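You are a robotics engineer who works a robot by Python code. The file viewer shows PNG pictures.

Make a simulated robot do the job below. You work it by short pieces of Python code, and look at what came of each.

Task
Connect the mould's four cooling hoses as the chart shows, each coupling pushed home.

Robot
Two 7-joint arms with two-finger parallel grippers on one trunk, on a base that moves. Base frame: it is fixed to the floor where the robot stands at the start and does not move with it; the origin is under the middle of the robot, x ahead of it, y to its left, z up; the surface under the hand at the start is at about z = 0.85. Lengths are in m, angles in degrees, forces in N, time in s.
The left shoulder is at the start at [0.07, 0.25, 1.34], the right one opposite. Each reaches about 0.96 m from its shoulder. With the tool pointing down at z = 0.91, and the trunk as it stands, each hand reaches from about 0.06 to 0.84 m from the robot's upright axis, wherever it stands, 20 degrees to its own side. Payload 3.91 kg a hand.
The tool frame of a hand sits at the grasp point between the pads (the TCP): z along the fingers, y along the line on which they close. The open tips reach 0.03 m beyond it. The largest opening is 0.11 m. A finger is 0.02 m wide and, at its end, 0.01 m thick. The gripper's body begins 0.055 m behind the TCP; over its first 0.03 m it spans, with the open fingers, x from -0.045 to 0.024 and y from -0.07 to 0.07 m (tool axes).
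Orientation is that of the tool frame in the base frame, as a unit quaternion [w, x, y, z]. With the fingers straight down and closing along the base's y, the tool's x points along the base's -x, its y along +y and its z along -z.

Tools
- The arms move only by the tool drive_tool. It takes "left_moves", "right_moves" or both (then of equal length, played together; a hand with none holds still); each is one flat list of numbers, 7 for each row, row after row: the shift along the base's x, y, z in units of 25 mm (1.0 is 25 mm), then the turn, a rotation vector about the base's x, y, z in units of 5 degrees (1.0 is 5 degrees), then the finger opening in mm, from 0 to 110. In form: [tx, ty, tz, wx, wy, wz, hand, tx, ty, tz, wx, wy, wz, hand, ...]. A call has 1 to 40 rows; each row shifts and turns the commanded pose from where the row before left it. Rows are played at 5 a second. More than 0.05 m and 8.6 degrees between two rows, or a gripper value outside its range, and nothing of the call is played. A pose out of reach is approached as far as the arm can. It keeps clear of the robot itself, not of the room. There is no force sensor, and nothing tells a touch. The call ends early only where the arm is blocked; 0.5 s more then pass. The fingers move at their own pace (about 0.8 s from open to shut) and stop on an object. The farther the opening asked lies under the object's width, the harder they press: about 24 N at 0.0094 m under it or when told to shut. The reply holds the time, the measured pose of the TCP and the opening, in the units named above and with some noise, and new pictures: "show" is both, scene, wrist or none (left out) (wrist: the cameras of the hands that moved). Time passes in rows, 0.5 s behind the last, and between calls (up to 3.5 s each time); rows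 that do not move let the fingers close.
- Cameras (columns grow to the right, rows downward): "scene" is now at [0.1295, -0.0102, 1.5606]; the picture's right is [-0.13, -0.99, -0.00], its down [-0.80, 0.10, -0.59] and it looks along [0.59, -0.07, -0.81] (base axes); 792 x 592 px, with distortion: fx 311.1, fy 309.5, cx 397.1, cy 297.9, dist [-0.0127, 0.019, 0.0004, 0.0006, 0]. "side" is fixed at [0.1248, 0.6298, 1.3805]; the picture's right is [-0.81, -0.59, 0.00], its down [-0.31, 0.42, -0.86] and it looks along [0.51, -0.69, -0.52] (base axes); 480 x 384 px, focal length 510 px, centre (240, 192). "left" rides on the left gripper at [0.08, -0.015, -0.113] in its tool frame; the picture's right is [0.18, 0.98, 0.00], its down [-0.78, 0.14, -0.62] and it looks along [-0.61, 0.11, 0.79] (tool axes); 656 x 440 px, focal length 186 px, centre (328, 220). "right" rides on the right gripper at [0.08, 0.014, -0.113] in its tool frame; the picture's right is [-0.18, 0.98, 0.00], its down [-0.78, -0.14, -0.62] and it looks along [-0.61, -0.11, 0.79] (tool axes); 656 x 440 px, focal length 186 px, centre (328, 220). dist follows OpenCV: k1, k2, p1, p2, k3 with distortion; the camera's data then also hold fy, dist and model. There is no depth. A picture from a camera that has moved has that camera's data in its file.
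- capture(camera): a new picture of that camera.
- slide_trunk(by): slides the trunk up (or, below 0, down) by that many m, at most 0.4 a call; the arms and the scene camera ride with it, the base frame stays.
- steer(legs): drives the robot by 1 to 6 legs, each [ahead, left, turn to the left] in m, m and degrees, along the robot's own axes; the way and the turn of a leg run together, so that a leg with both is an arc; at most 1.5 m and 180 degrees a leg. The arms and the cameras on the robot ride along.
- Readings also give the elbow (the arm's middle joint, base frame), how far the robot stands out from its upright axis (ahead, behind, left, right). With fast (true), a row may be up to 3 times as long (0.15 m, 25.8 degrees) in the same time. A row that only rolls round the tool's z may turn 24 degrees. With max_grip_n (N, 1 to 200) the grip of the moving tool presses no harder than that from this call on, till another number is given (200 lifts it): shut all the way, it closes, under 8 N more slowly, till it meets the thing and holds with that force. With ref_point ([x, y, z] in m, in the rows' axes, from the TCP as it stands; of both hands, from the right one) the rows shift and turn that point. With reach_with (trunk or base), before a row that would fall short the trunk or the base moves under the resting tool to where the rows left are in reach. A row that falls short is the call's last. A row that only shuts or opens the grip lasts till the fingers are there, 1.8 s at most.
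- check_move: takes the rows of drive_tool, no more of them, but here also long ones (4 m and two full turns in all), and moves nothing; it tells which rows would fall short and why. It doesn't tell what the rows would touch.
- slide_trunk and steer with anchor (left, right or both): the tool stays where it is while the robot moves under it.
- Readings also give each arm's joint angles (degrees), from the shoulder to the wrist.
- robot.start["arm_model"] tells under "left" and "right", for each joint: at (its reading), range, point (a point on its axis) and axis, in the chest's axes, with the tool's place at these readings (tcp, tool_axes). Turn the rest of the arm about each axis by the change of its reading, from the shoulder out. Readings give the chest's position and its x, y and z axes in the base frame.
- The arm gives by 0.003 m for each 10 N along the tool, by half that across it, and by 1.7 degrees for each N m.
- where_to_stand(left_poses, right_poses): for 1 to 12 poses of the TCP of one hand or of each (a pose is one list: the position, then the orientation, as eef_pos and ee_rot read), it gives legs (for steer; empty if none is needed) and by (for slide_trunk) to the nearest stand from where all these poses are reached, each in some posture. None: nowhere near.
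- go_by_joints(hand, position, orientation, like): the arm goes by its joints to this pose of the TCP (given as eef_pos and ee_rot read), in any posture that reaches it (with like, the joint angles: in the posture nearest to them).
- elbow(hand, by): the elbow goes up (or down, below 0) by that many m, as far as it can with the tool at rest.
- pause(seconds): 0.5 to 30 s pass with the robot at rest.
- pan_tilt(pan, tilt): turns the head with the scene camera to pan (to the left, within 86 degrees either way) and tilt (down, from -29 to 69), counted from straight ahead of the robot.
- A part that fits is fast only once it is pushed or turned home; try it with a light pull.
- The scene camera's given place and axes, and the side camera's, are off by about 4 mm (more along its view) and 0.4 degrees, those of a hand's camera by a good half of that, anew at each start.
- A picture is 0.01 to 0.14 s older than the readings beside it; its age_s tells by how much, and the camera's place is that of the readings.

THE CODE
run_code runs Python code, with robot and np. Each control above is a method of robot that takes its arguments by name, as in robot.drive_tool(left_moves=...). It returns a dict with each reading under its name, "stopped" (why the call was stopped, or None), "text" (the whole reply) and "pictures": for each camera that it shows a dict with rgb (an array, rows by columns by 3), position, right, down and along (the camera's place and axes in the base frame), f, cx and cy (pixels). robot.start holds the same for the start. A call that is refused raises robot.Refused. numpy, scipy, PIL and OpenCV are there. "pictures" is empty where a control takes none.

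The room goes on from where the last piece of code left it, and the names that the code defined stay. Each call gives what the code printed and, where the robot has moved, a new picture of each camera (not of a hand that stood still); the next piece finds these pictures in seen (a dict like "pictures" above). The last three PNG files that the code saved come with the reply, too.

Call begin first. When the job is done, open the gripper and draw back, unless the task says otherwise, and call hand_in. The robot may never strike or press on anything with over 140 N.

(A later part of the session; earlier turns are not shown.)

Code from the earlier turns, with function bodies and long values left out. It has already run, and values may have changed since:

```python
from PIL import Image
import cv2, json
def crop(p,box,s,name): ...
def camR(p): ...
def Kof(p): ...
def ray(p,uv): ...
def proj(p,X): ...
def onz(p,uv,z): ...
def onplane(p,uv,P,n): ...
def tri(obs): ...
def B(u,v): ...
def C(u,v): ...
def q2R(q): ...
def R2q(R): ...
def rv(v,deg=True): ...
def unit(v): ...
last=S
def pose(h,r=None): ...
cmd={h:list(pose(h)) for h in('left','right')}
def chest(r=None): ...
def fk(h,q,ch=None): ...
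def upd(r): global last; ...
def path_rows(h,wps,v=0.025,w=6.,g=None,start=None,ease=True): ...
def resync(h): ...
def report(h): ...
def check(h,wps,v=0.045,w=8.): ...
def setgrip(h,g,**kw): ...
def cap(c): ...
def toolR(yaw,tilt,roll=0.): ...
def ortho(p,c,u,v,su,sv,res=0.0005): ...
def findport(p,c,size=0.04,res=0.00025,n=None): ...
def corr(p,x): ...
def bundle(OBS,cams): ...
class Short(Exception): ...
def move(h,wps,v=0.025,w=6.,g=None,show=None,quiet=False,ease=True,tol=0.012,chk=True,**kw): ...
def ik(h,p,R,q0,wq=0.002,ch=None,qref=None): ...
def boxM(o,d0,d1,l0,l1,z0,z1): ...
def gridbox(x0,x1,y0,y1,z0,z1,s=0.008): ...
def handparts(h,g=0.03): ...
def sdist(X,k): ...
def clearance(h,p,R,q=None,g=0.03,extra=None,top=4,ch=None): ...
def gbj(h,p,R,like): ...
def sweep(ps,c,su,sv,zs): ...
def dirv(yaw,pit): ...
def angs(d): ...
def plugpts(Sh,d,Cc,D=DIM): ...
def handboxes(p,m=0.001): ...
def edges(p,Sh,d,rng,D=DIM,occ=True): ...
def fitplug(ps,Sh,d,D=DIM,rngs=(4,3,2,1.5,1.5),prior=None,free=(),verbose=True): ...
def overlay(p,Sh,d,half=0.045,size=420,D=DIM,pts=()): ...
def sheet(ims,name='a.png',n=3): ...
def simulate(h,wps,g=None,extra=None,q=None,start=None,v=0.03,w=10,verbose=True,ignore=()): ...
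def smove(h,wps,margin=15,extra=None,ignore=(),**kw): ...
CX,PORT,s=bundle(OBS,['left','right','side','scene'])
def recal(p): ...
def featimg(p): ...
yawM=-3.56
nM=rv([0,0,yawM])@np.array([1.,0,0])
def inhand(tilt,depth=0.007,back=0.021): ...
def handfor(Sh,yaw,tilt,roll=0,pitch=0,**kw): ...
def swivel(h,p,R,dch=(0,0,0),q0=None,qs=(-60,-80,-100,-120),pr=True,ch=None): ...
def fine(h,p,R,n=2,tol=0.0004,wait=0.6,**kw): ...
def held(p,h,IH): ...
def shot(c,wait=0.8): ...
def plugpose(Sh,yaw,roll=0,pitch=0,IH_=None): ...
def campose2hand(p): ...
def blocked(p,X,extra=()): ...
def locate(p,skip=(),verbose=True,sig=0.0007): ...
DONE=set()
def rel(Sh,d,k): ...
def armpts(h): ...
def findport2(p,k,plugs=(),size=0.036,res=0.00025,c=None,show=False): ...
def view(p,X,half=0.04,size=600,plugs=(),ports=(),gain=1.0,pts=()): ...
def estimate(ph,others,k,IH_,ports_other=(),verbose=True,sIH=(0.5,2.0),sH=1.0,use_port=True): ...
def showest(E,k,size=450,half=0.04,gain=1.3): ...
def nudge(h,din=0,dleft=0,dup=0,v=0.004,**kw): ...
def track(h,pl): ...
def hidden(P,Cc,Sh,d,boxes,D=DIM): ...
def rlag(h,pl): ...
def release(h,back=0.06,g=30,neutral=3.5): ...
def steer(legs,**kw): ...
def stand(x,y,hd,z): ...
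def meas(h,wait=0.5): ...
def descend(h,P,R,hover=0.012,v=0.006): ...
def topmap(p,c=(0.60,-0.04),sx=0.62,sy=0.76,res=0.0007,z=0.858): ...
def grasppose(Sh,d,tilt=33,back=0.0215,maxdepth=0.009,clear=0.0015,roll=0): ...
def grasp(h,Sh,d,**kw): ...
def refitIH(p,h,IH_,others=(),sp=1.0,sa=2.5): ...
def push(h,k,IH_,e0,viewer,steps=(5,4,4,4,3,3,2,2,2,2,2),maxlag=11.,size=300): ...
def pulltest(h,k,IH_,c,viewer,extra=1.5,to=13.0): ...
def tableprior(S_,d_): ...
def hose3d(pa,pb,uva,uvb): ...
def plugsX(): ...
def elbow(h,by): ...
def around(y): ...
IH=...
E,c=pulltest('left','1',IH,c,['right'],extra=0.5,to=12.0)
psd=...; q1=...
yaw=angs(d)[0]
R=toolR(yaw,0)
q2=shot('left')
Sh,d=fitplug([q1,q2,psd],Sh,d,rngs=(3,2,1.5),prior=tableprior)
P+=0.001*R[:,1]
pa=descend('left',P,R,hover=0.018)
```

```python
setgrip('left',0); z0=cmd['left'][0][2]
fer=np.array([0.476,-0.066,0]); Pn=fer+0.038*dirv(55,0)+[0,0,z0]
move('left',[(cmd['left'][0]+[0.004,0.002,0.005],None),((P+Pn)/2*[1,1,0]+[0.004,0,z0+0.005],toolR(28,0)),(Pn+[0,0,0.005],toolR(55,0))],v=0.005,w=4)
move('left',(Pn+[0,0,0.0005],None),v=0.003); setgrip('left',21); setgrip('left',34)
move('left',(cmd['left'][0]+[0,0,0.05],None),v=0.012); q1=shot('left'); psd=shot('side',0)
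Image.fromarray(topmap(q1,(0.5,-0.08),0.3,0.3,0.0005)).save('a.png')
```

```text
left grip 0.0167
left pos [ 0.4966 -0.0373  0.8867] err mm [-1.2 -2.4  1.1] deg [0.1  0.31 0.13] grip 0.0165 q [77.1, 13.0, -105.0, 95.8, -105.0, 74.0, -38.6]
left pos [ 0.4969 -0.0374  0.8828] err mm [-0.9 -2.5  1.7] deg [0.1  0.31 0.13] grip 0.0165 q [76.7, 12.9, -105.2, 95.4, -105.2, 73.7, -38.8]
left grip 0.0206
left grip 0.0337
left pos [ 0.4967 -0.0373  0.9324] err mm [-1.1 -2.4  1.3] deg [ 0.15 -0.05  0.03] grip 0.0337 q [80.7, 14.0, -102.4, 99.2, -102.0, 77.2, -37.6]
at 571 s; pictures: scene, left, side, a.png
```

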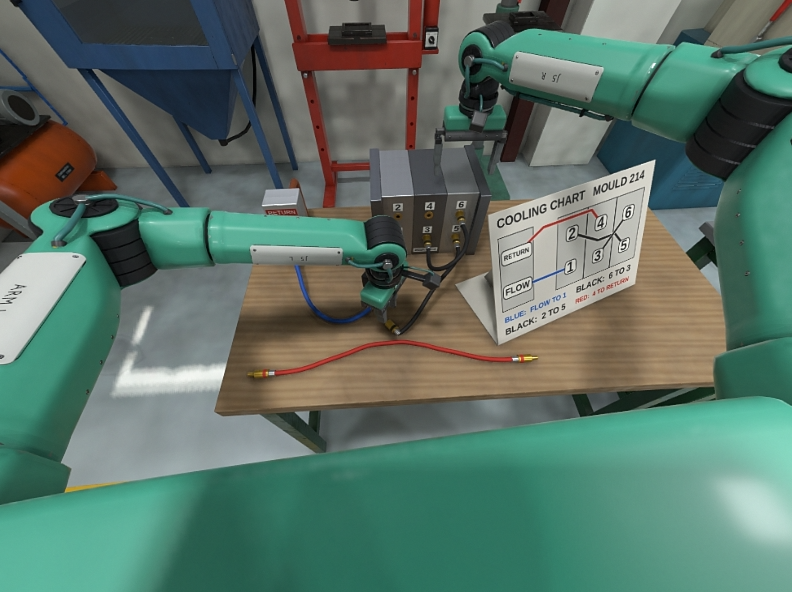

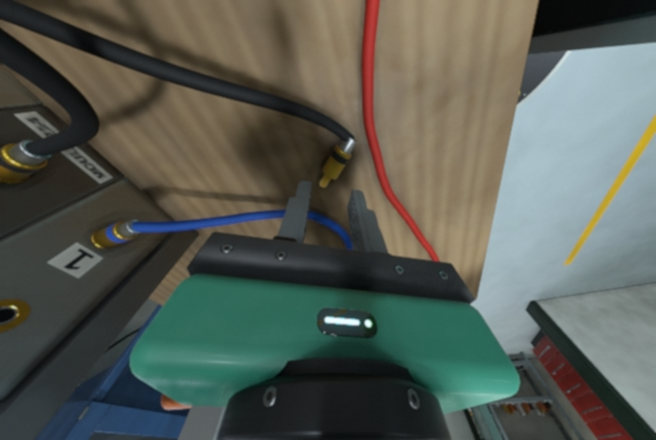

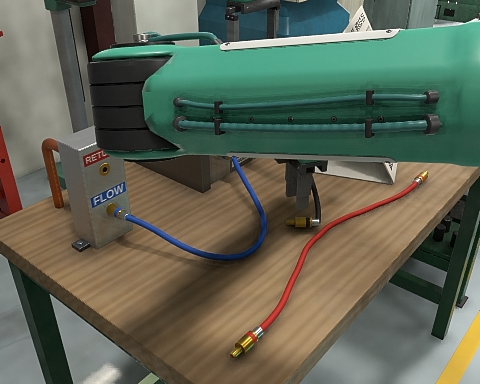

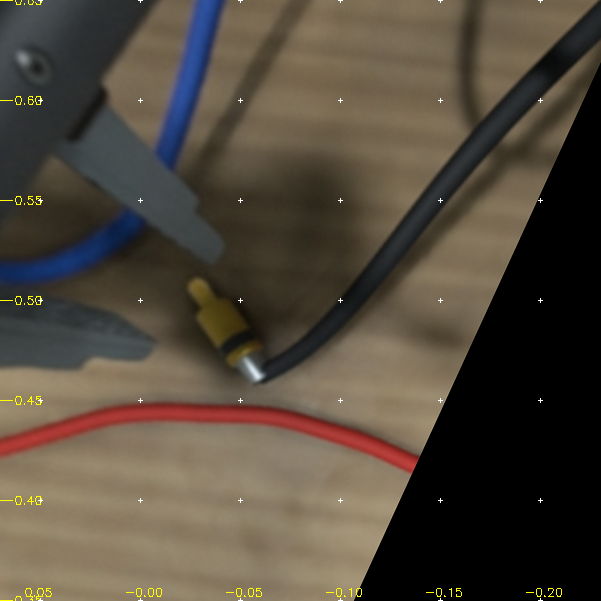

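```python
Sh,d=fitplug([q1,psd],[0.495,-0.036,0.8595],dirv(33,0),rngs=(5,4,3,2,1.5),prior=tableprior)
(P,R),_=grasppose(np.r_[Sh[:2],0.8595],dirv(angs(d)[0],0),tilt=32)
smove('left',[(P+[0,0,0.06],R),(P+[0,0,0.03],R)],g=27,v=0.012,extra={**plugsX(),**armpts('right')}); q2=shot('left')
S2,d2=fitplug([q1,q2,psd],Sh,d,rngs=(3,2,1.5),prior=tableprior)
Sh=np.r_[S2[:2],0.8595]; d=dirv(angs(d2)[0],0); (P,R),_=grasppose(Sh,d,tilt=32)
IH,pa,pb=grasp('left',Sh,d,tilt=32); IH=((IH[0]+R.T@(Sh-P))/2,R.T@d)
move('left',(cmd['left'][0]+[0.012,0,0.045],None),v=0.01); pc=shot('left'); refitIH(pc,'left',IH); psd2=shot('side',0)
sheet([view(pa,Sh,0.04,400,[(Sh,d)],gain=1.3)]+[view(q,held(pc,'left',IH)[0],0.04,400,[held(pc,'left',IH)],gain=1.3) for q in(pc,psd2)])
```

```text
Sh [ 0.4949 -0.0383  0.8595] yaw,pitch [31.4 -1. ] n [48, 49] rms 0.55 sd [0.22 0.24 0.29 0.9  1.2 ] {}
left pos [ 0.469  -0.0547  0.9146] err mm [-1.2 -1.4  1.7] deg [-0.29 -0.02 -0.11] grip 0.027 q [86.1, -1.8, -118.0, 103.6, -121.4, 89.5, -35.0]
   planned clearance 31.5 now [(33.0, 'fing', 'table'), (97.6, 'body', 'table')]
Sh [ 0.4948 -0.0384  0.8594] yaw,pitch [32.7 -1.8] n [47, 33, 49] rms 0.51 sd [0.19 0.19 0.23 0.72 0.75] {}
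depth 7.3 [(1.5, 'fing', 'table'), (66.2, 'body', 'table'), (70.5, 'cam', 'table')]
left at grasp, error mm [-1.5 -0.4  1.1] bias [ 0.6  1.2 -2.4]
left grip 0.0165
in hand [-0.0135 -0.0008  0.0366] [-0.8491 -0.002   0.5283]
left pos [ 0.4818 -0.0554  0.9285] err mm [-1.2 -2.4  2.5] deg [-0.04  0.15  0.14] grip 0.0165 q [87.4, -1.4, -116.7, 102.4, -119.4, 89.8, -36.3]
IH [-0.0129  0.0001  0.0362] [-0.8227  0.0034  0.5684] tilt 34.6
at 581 s; pictures: scene, left, side, a.png
```

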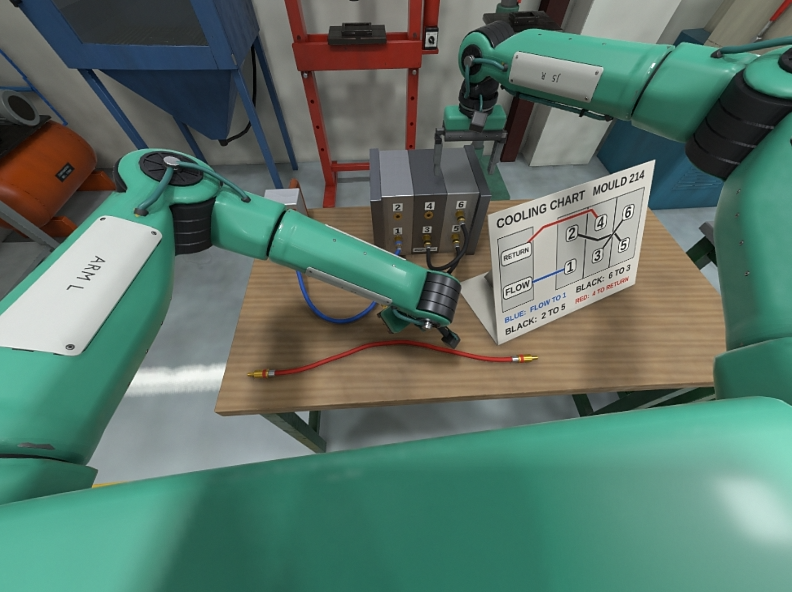

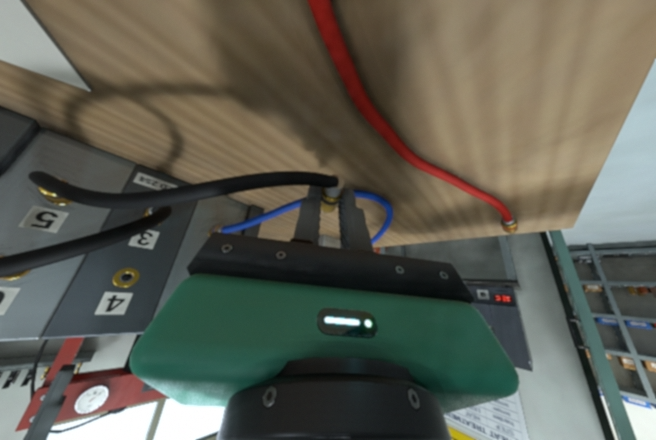

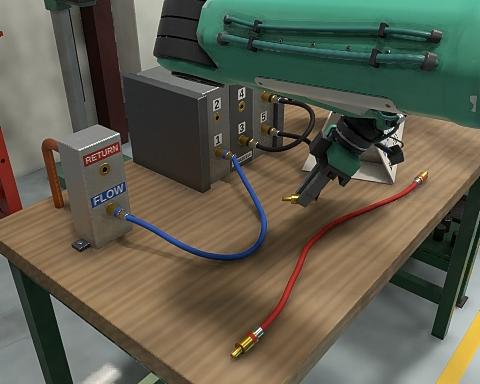

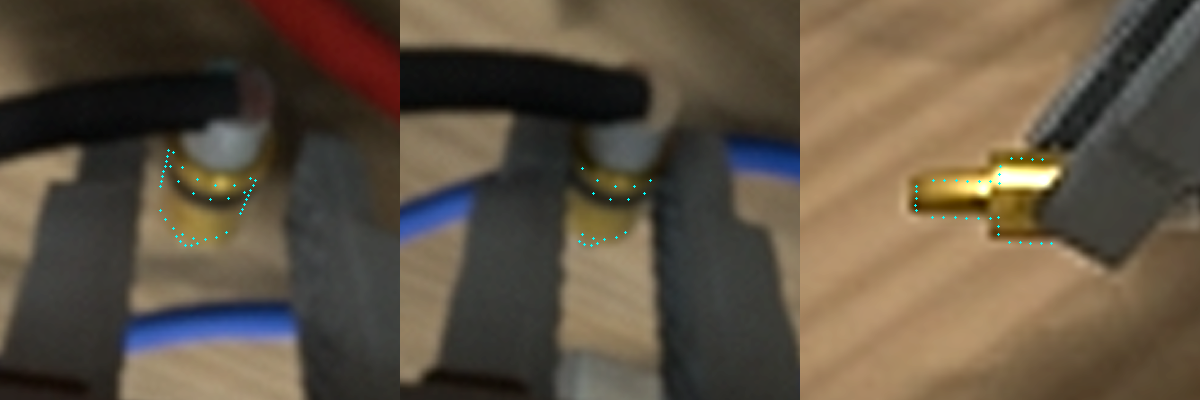

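```python
wp=[plugpose([0.55,-0.035,0.95],20,8),plugpose([0.61,-0.05,0.985],5,18)]
simulate('left',wp+[plugpose(PORT['2']-0.0305*nM,yawM,20),plugpose(PORT['2'],yawM,20)],extra={**plugsX(),**armpts('right')})
smove('left',wp,v=0.008,w=3,extra={**plugsX(),**armpts('right')})
```

```text
sim [ 0.521 -0.042  0.973] q [  93.    7. -116.  108. -127.   79.  -46.] ikerr 0.0 [(60.0, ('fing', 'table')), (110.4, ('fing', 'plug1')), (120.5, ('body', 'board'))]
  sim [ 0.58  -0.045  1.007] q [  96.   15. -115.  107. -132.   59.  -60.] ikerr 0.0 [(84.0, ('fing', 'plug1')), (99.9, ('fing', 'plateL')), (102.3, ('fing', 'table'))]
  sim [ 0.652 -0.078  1.013] q [  95.   12. -114.   92. -123.   45.  -79.] ikerr 0.0 [(28.4, ('fing', 'plateL')), (36.3, ('fing', 'mould')), (43.7, ('bump', 'plateL'))]
  sim [ 0.683 -0.08   1.013] q [  95.   11. -114.   86. -118.   43.  -84.] ikerr 0.0 [(5.8, ('fing', 'mould')), (13.7, ('fing', 'plateL')), (17.6, ('bump', 'plateL'))]
left pos [ 0.5789 -0.0471  1.01  ] err mm [-0.7 -1.8  2.5] deg [ 0.11 -0.25  0.25] grip 0.0165 q [95.6, 15.7, -113.9, 108.3, -132.3, 60.4, -59.5]
   planned clearance 60.0 now [(85.7, 'fing', 'plug1'), (99.1, 'fing', 'plateL')]
at 585 s; pictures: scene, left, side
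```

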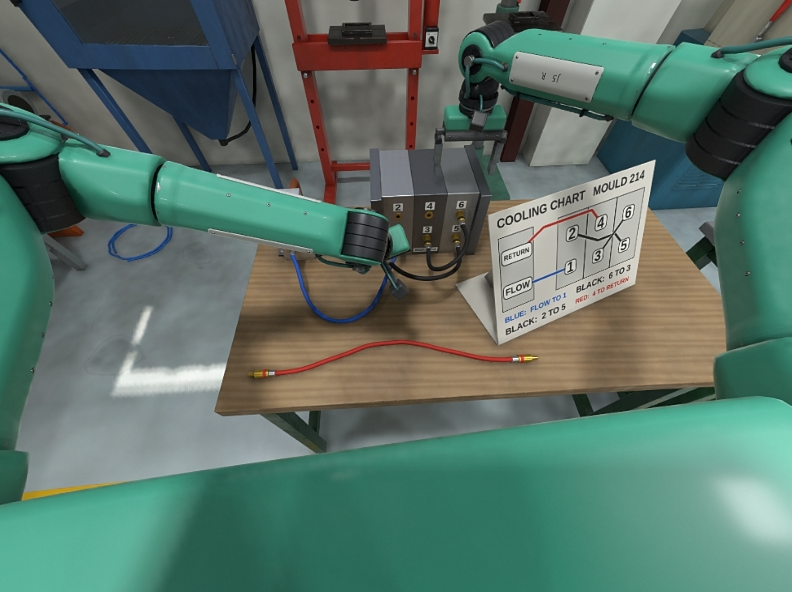

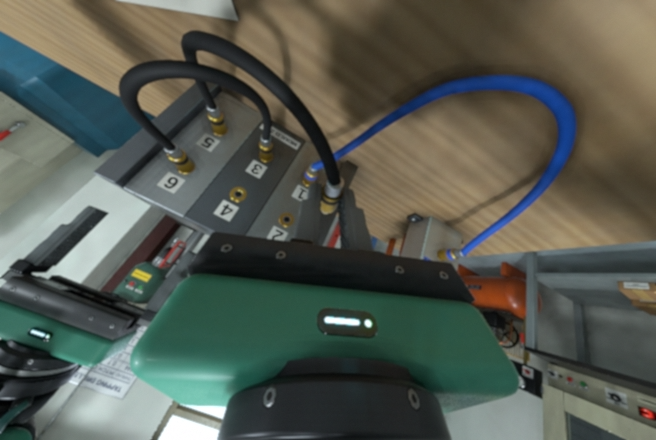

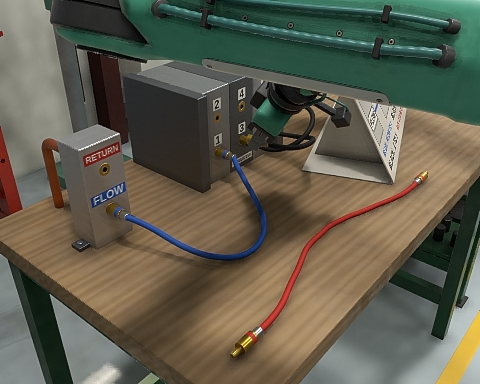

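```python
P,R=plugpose(PORT['2']-0.0305*nM,yawM,20)
smove('left',[(P+[0.001,0.001,-0.002],R)],v=0.006,w=3,extra={**plugsX(),**armpts('right')})
pl=shot('left',1.0); pr=shot('right',0); E=estimate(pl,[pr],'2',IH,[],sIH=(1.0,2)); sheet(showest(E,'2',600))
```

```text
left pos [ 0.6539 -0.0803  1.0131] err mm [ 0.8 -3.5  2.1] deg [-0.09  0.25 -0.  ] grip 0.0169 q [95.2, 12.5, -113.8, 92.9, -123.0, 45.8, -78.0]
   planned clearance 27.3 now [(25.4, 'fing', 'plateL'), (34.4, 'fing', 'mould')]
  est tip in,left,up [-11.36  -1.9   -0.36] yaw,pitch [ 0.4 -1.3] | plug shift [ 1.4 -1.1  0.3 -0.3 -1.1] cam shifts [-0.2 -0.2  0.3 -0.2  0.1  0.1] ports [(0, '2', (-0.4, 0.3)), (0, '4', (-0.3, 0.0)), (0, 'RET', (0.1, 0.3))]
at 589 s; pictures: scene, left, side, a.png
```

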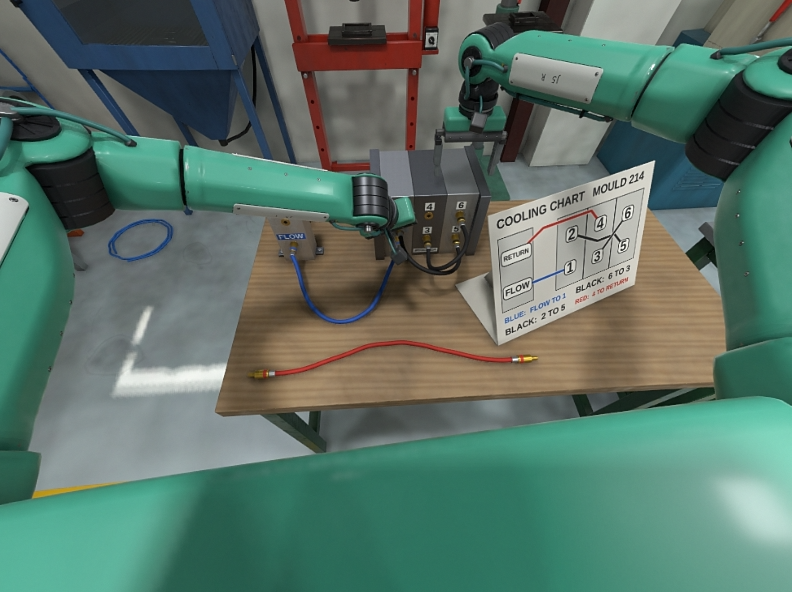

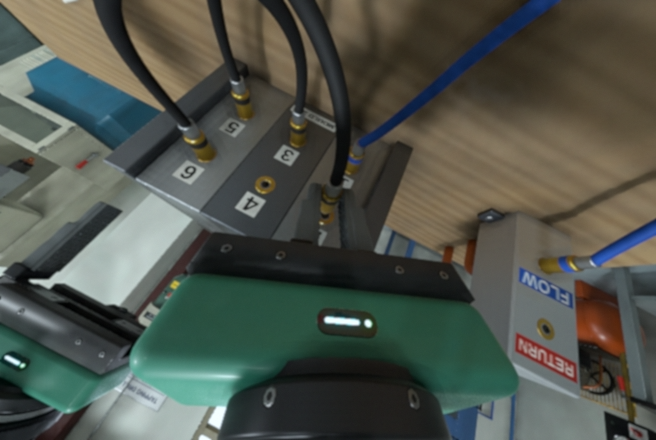

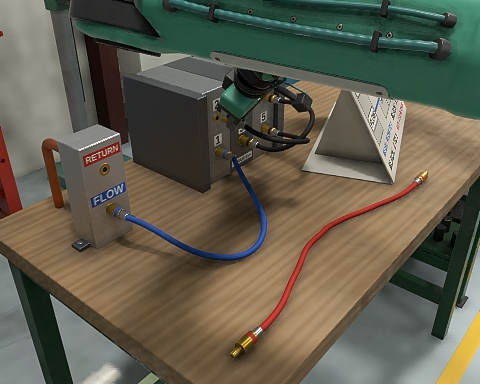

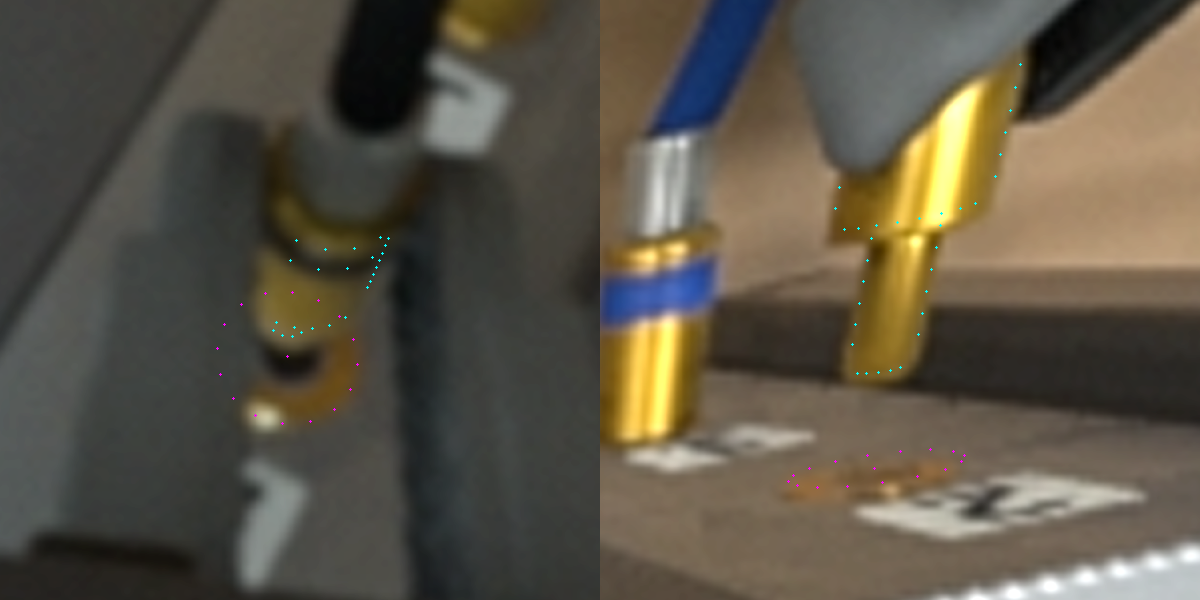

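```python
nudge('left',7.5,1.4,-0.3)
pl=shot('left',0.8); pr=shot('right',0); E=estimate(pl,[pr],'2',IH,[],sIH=(1.0,2)); print(track('left',pl)); sheet(showest(E,'2',600))
```

```text
est tip in,left,up [-3.26  0.81 -1.98] yaw,pitch [ 1.2 -2.3] | plug shift [ 2.4 -0.5 -0.3 -1.2 -2.1] cam shifts [-0.5 -0.2  0.9 -0.4  0.1  0.1] ports [(0, '2', (-1.2, -0.5)), (0, '4', (-0.4, 0.7)), (0, 'RET', (0.5, 0.8))]
[-0.5464 -1.7093  1.1733]
at 591 s; pictures: scene, left, side, a.png
```

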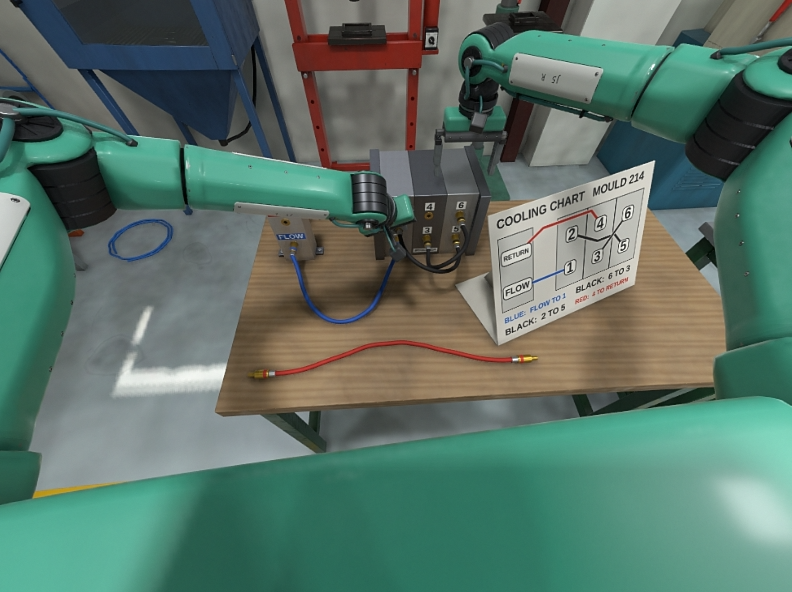

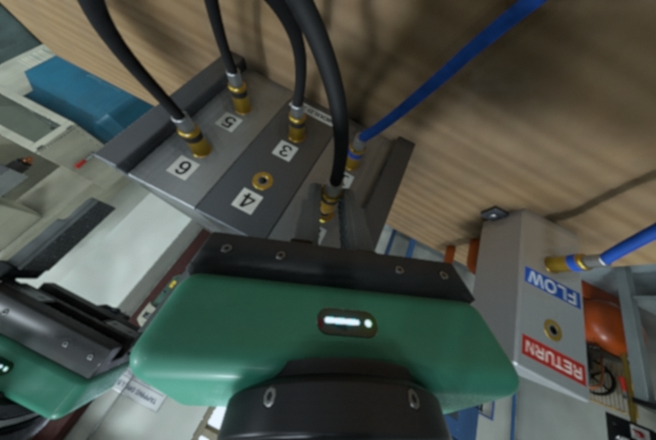

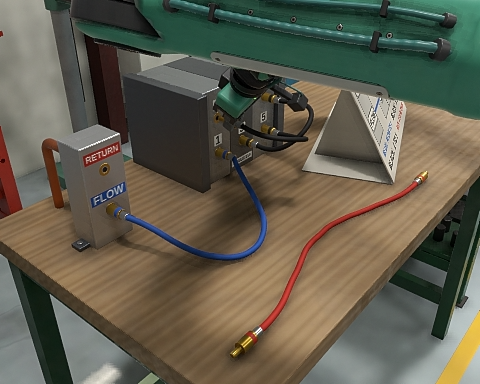

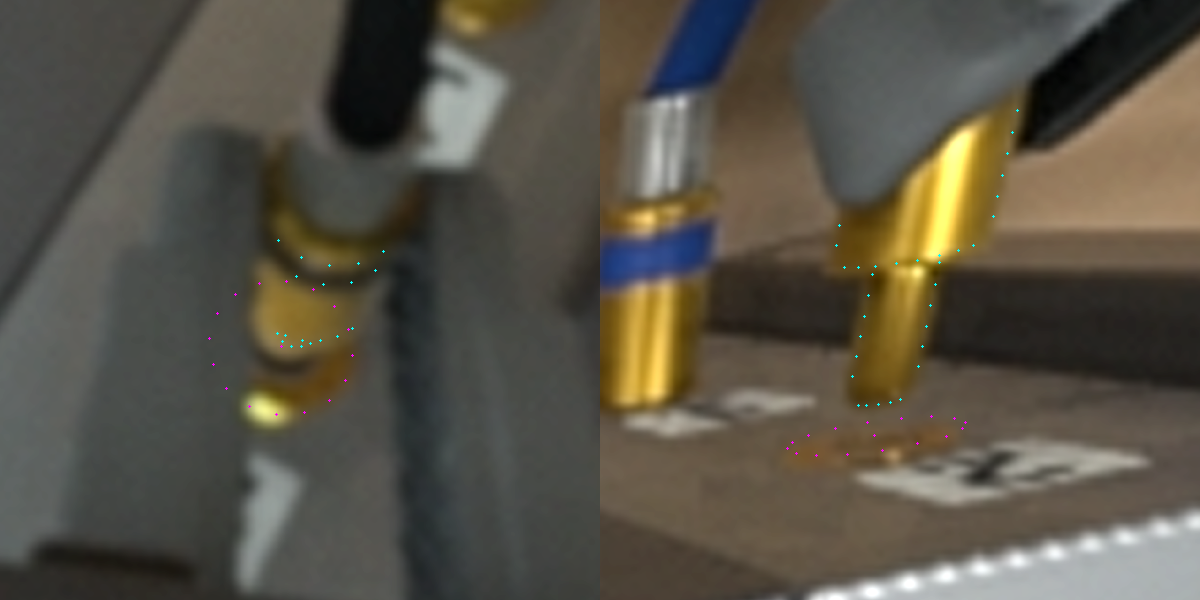

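```python
E,c=push('left','2',IH,-4.5,['right'],steps=(6,4,4,4,3,3,2.5,2,2,2,2))
```

```text
cmd 1.5 tip [ 1.7 -0.4  0.2] lag -0.2 | raw lag [-0.5 -1.1  1.7] 0.6 rot [-0.18  0.14  0.08] grip 0.0169
cmd 5.5 tip [ 5.1  0.3 -0.9] lag 0.4 | raw lag [-1.2 -1.9  1.6] -1.1 rot [-0.    0.41 -0.02] grip 0.0169
cmd 9.5 tip [ 7.2  0.2 -0.5] lag 2.3 | raw lag [-3.4 -0.9  3.6] -3.2 rot [-0.    0.42  0.05] grip 0.0169
cmd 13.5 tip [10.3  0.1 -0.6] lag 3.2 | raw lag [-4.3 -2.   2.4] -2.4 rot [-0.1   0.59 -0.03] grip 0.0169
cmd 16.5 tip [11.8  0.6 -0.5] lag 4.7 | raw lag [-5.2 -1.5  2.5] -4.7 rot [-0.04  0.84 -0.05] grip 0.0169
cmd 19.5 tip [12.6  0.4 -0.6] lag 6.9 | raw lag [-7.7  0.3  2.7] -6.4 rot [ 0.02  0.97 -0.09] grip 0.0169
cmd 22.0 tip [17.5  0.2 -0.9] lag 4.5 | raw lag [-3.7 -2.   1.4] -3.6 rot [-0.21  0.68 -0.07] grip 0.0166
seated
at 600 s; pictures: scene, left, side, a.png
```

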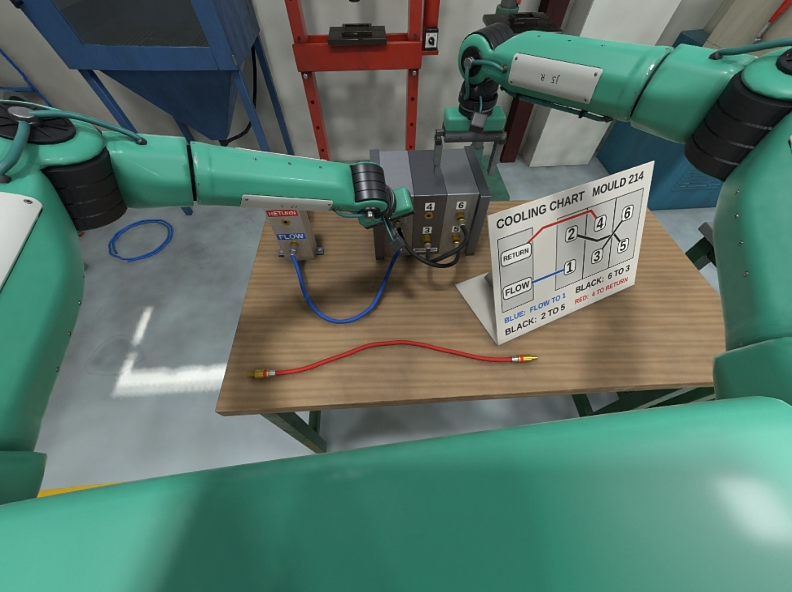

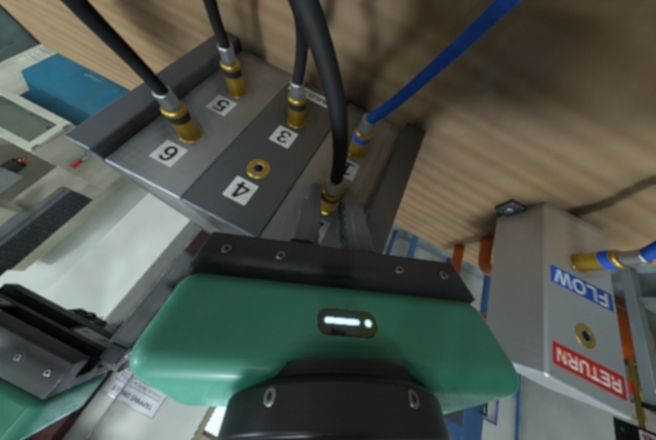

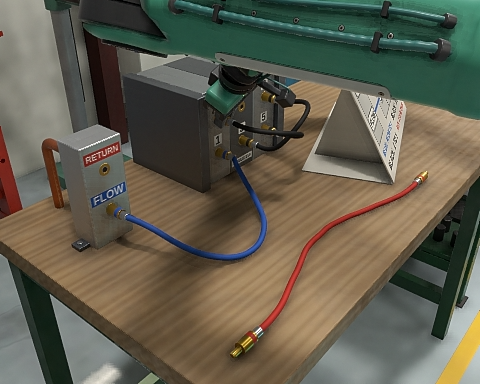

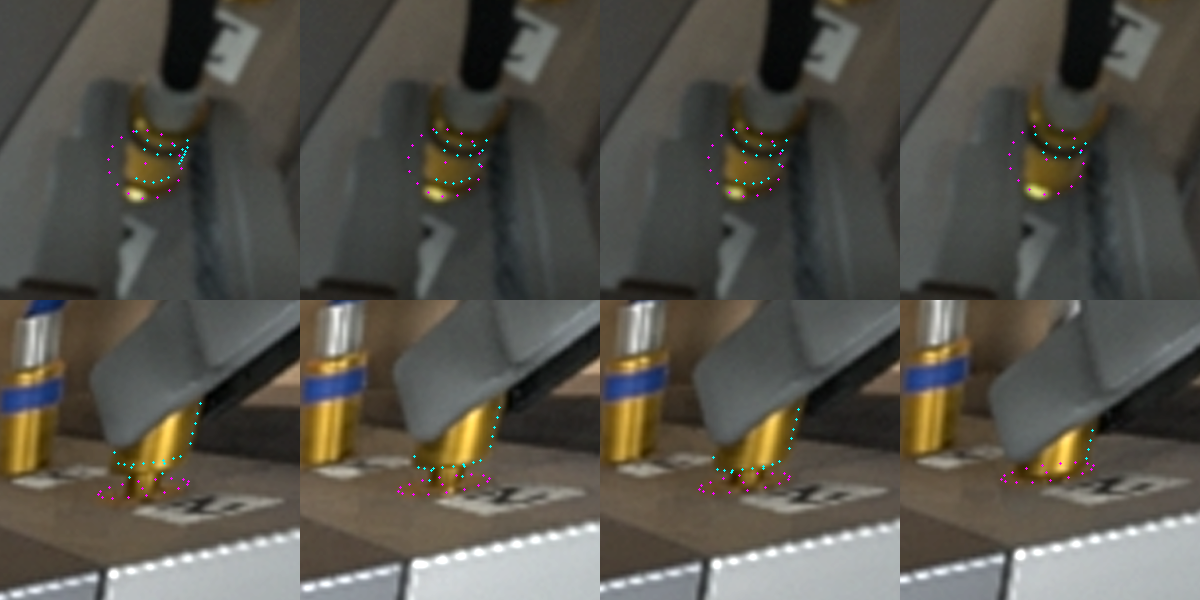

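```python
E,c=pulltest('left','2',IH,c,['right'],extra=1.5,to=12.5)
if E['e'][0]>15.3:
    P,R=release('left',neutral=5); DONE.add('2')
    smove('left',[(P-0.04*R[:,2]+[0,0.0,0.005],None),(P+[-0.08,0.05,0.07],toolR(-5,25,5))],v=0.015,margin=10,extra={**plugsX(),**armpts('right')})
    pr=shot('right')
    smove('left',[(np.array([0.47,0.17,0.99]),toolR(0,5))],v=0.02,g=40); q1=shot('left'); psd=shot('side',0); psc=shot('scene',0)
    Image.fromarray(np.hstack([view(pr,PORT['2']-0.02*nM,0.06,600,[(PORT['2'],nM)]),topmap(psc,(0.52,-0.04),0.48,0.76,0.0008)[:600]])).save('b.png')
```

```text
cmd 23.5 tip [19.2  0.4 -0.9] | raw lag [-4.  -1.6  2.4] rot [-0.08  0.79  0.  ] grip 0.0166
cmd 12.5 tip [17.1 -0.3 -0.3] | raw lag [ 3.7 -1.3  2.5] rot [-0.21 -0.35  0.26] grip 0.0163
left grip 0.0306
left pos [ 0.6028 -0.029   1.0829] err mm [ 0.2 -1.7  2.2] deg [ 0.08 -0.2   0.16] grip 0.0306 q [107.6, 15.0, -114.2, 102.3, -103.9, 59.8, -90.7]
   planned clearance 10.6 now [(73.8, 'fing', 'plug2'), (81.6, 'fing', 'plateL')]
left pos [0.4714 0.1706 0.9923] err mm [1.4 0.6 2.3] deg [-0.11 -0.04 -0.  ] grip 0.0406 q [106.1, 40.0, -125.8, 123.8, -99.6, 61.5, -96.5]
   planned clearance 99.1 now [(110.8, 'fing', 'table'), (194.1, 'body', 'table')]
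at 613 s; pictures: scene, left, side, a.png, b.png
```

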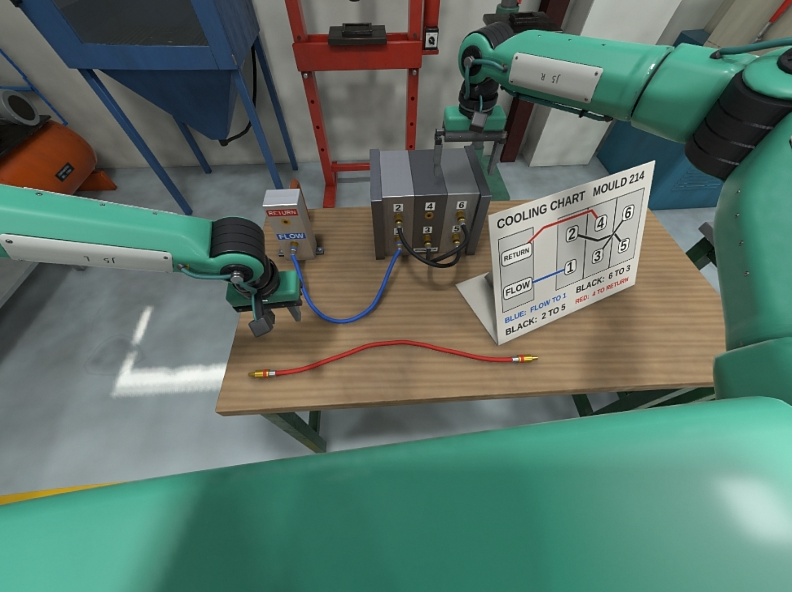

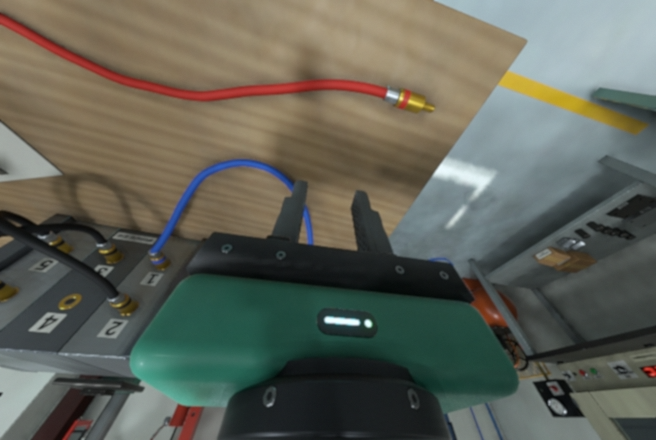

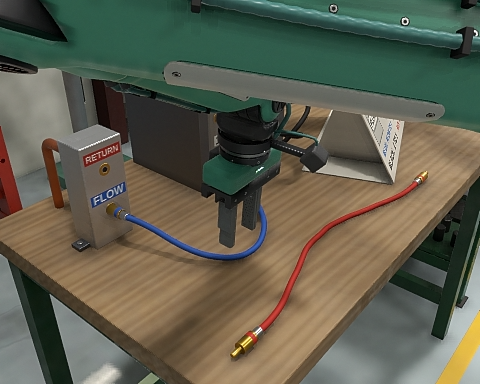

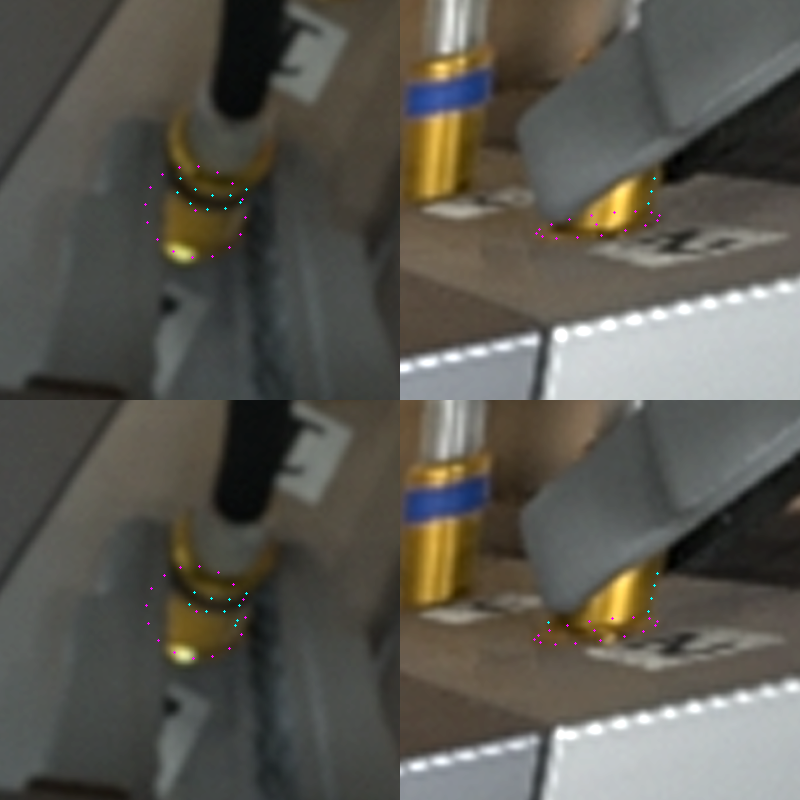

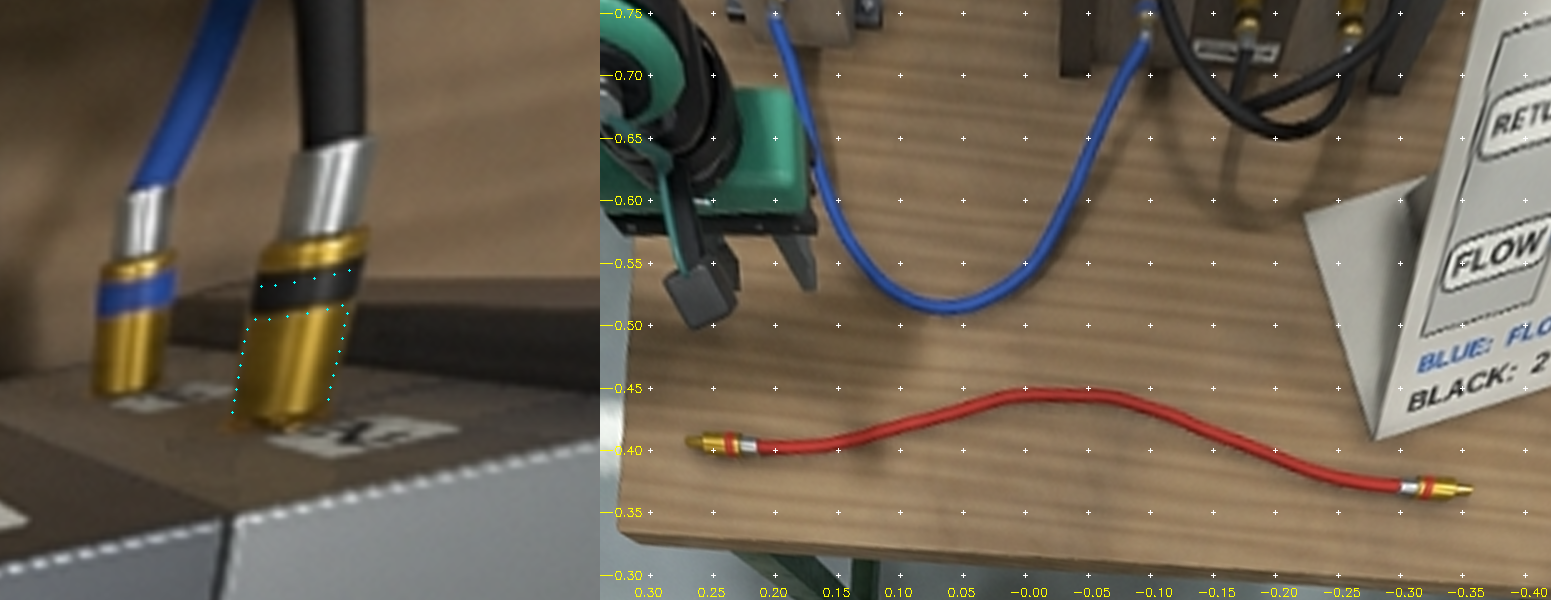

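```python
smove('right',[(np.array([0.775,-0.175,1.105]),toolR(-4,0))],v=0.015,extra=armpts('left'),margin=15)
pr=shot('right',1.0)
def seatview(p,ks,half=0.045,res=0.00015):
    ims=[]
    for k in ks:
        w=p['position']-PORT[k]; w=unit(w-(w@nM)*nM); u=np.cross(nM,w)
        t=ortho(p,PORT[k]-0.02*nM,u,nM,0.045,0.075,res).copy()
        for s in(0,10,20,30,40):
            v=int(round((0.0375+0.02-s/1000)/res)); cv2.line(t,(0,v),(40,v),(255,0,255),1); cv2.line(t,(t.shape[1]-40,v),(t.shape[1],v),(255,0,255),1); cv2.putText(t,str(s),(2,v-2),0,0.4,(255,255,255))
        cv2.putText(t,k,(t.shape[1]//2+60,20),0,0.7,(255,255,255),2); ims.append(t)
    return ims
print(pr['position']); sheet(seatview(pr,['2','6','1','3','5']),n=5)
```

```text
right pos [ 0.7723 -0.1744  1.1035] err mm [-2.7  0.6 -1.5] deg [0.   0.11 0.1 ] grip 0.1099 q [96.0, 19.4, -100.7, 54.9, -80.3, 86.1, -141.3]
   planned clearance 25.3 now [(25.5, 'fing', 'mould'), (43.1, 'fing', 'plateR')]
[ 0.6957 -0.1555  1.2168]
at 617 s; pictures: scene, right, side, a.png
```

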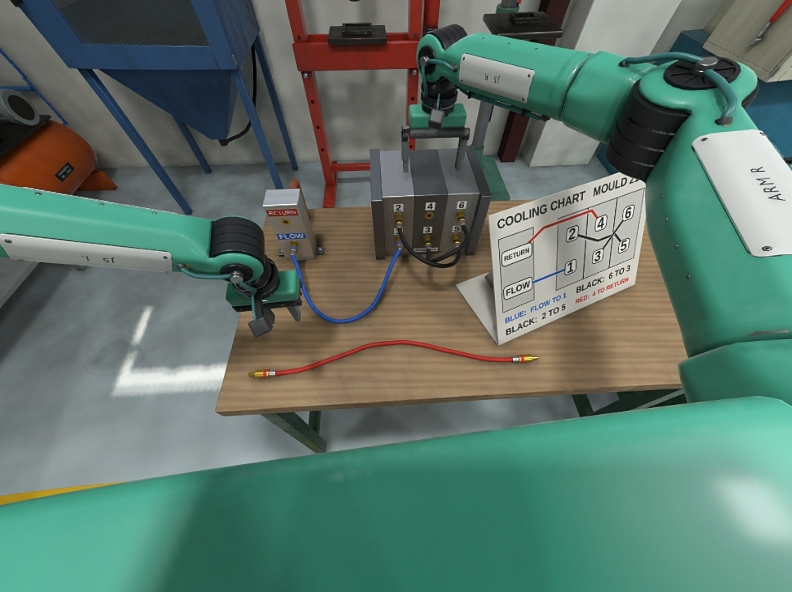

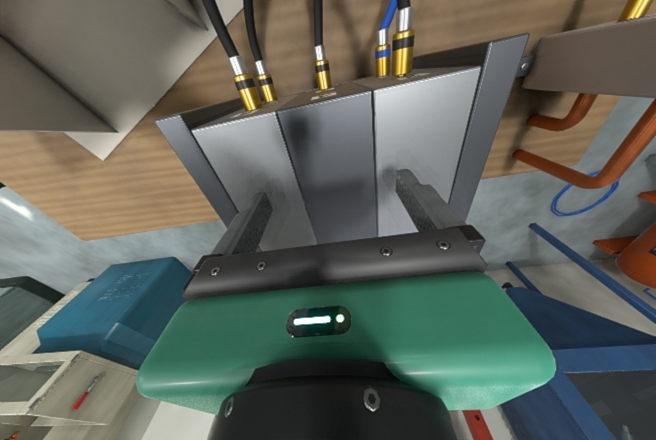

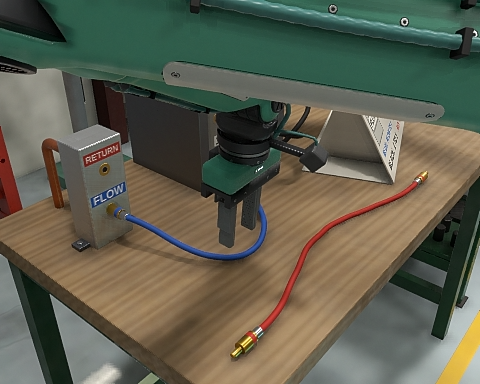

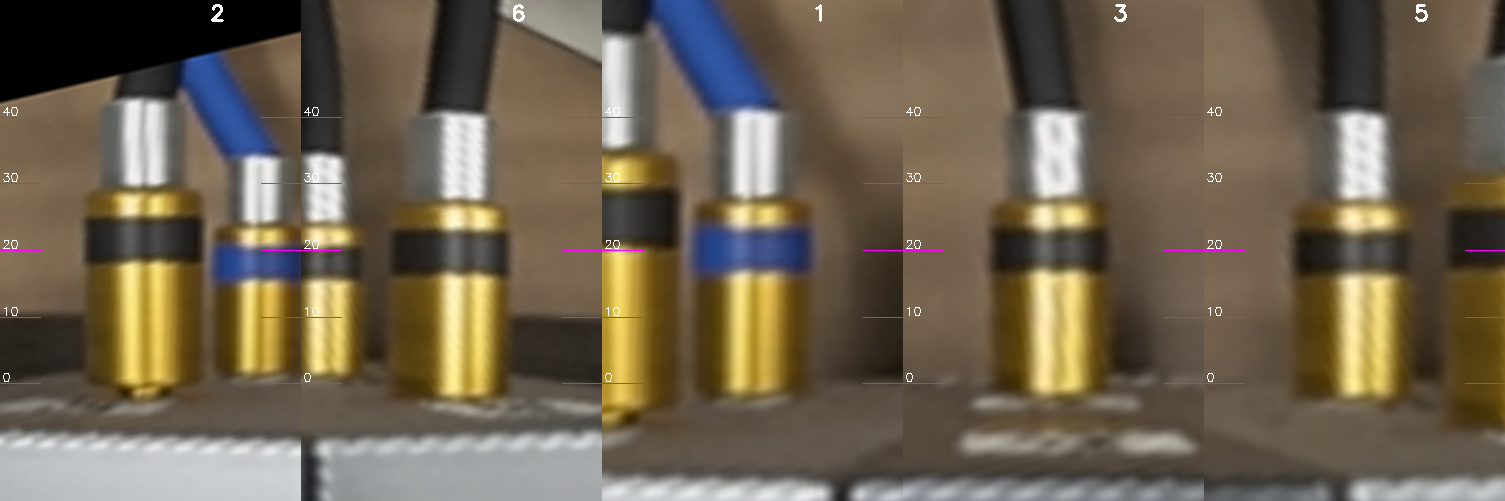

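```python
import inspect
print(pose('left'),pose('right'))
```

```text
(array([0.4702, 0.1694, 0.9918]), array([[-0.9959, -0.0019,  0.0899],
       [-0.0021,  1.    , -0.0019],
       [-0.0899, -0.0021, -0.9959]])) (array([ 0.7724, -0.1743,  1.1036]), array([[-0.9977,  0.068 , -0.002 ],
       [ 0.068 ,  0.9977,  0.0001],
       [ 0.002 , -0.0001, -1.    ]]))
at 617 s; pictures: none, as the robot has not moved
```

```python
pr=shot('right',0); pl=shot('left',0); ps=shot('scene',0)
from PIL import Image
Image.fromarray(pr['rgb']).resize((1312,880)).save('r.png'); Image.fromarray(ps['rgb']).resize((1584,1184)).save('s.png')
sheet(seatview(pr,['1','2','3','5','6']),n=5)
print(last['left_joints'] if 'left_joints' in last else [k for k in last])
```

```text
['stopped', 'text', 'clock', 'left_eef_pos', 'left_ee_rot', 'left_gripper_width', 'left_joint angles', 'left_elbow', 'right_eef_pos', 'right_ee_rot', 'right_gripper_width', 'right_joint angles', 'right_elbow', 'trunk travel left (down, up)', 'robot x, y, heading', 'stands out', 'chest position', 'chest axes', 'head pan, tilt', 'pictures']
at 617 s; pictures: r.png, s.png, a.png
```

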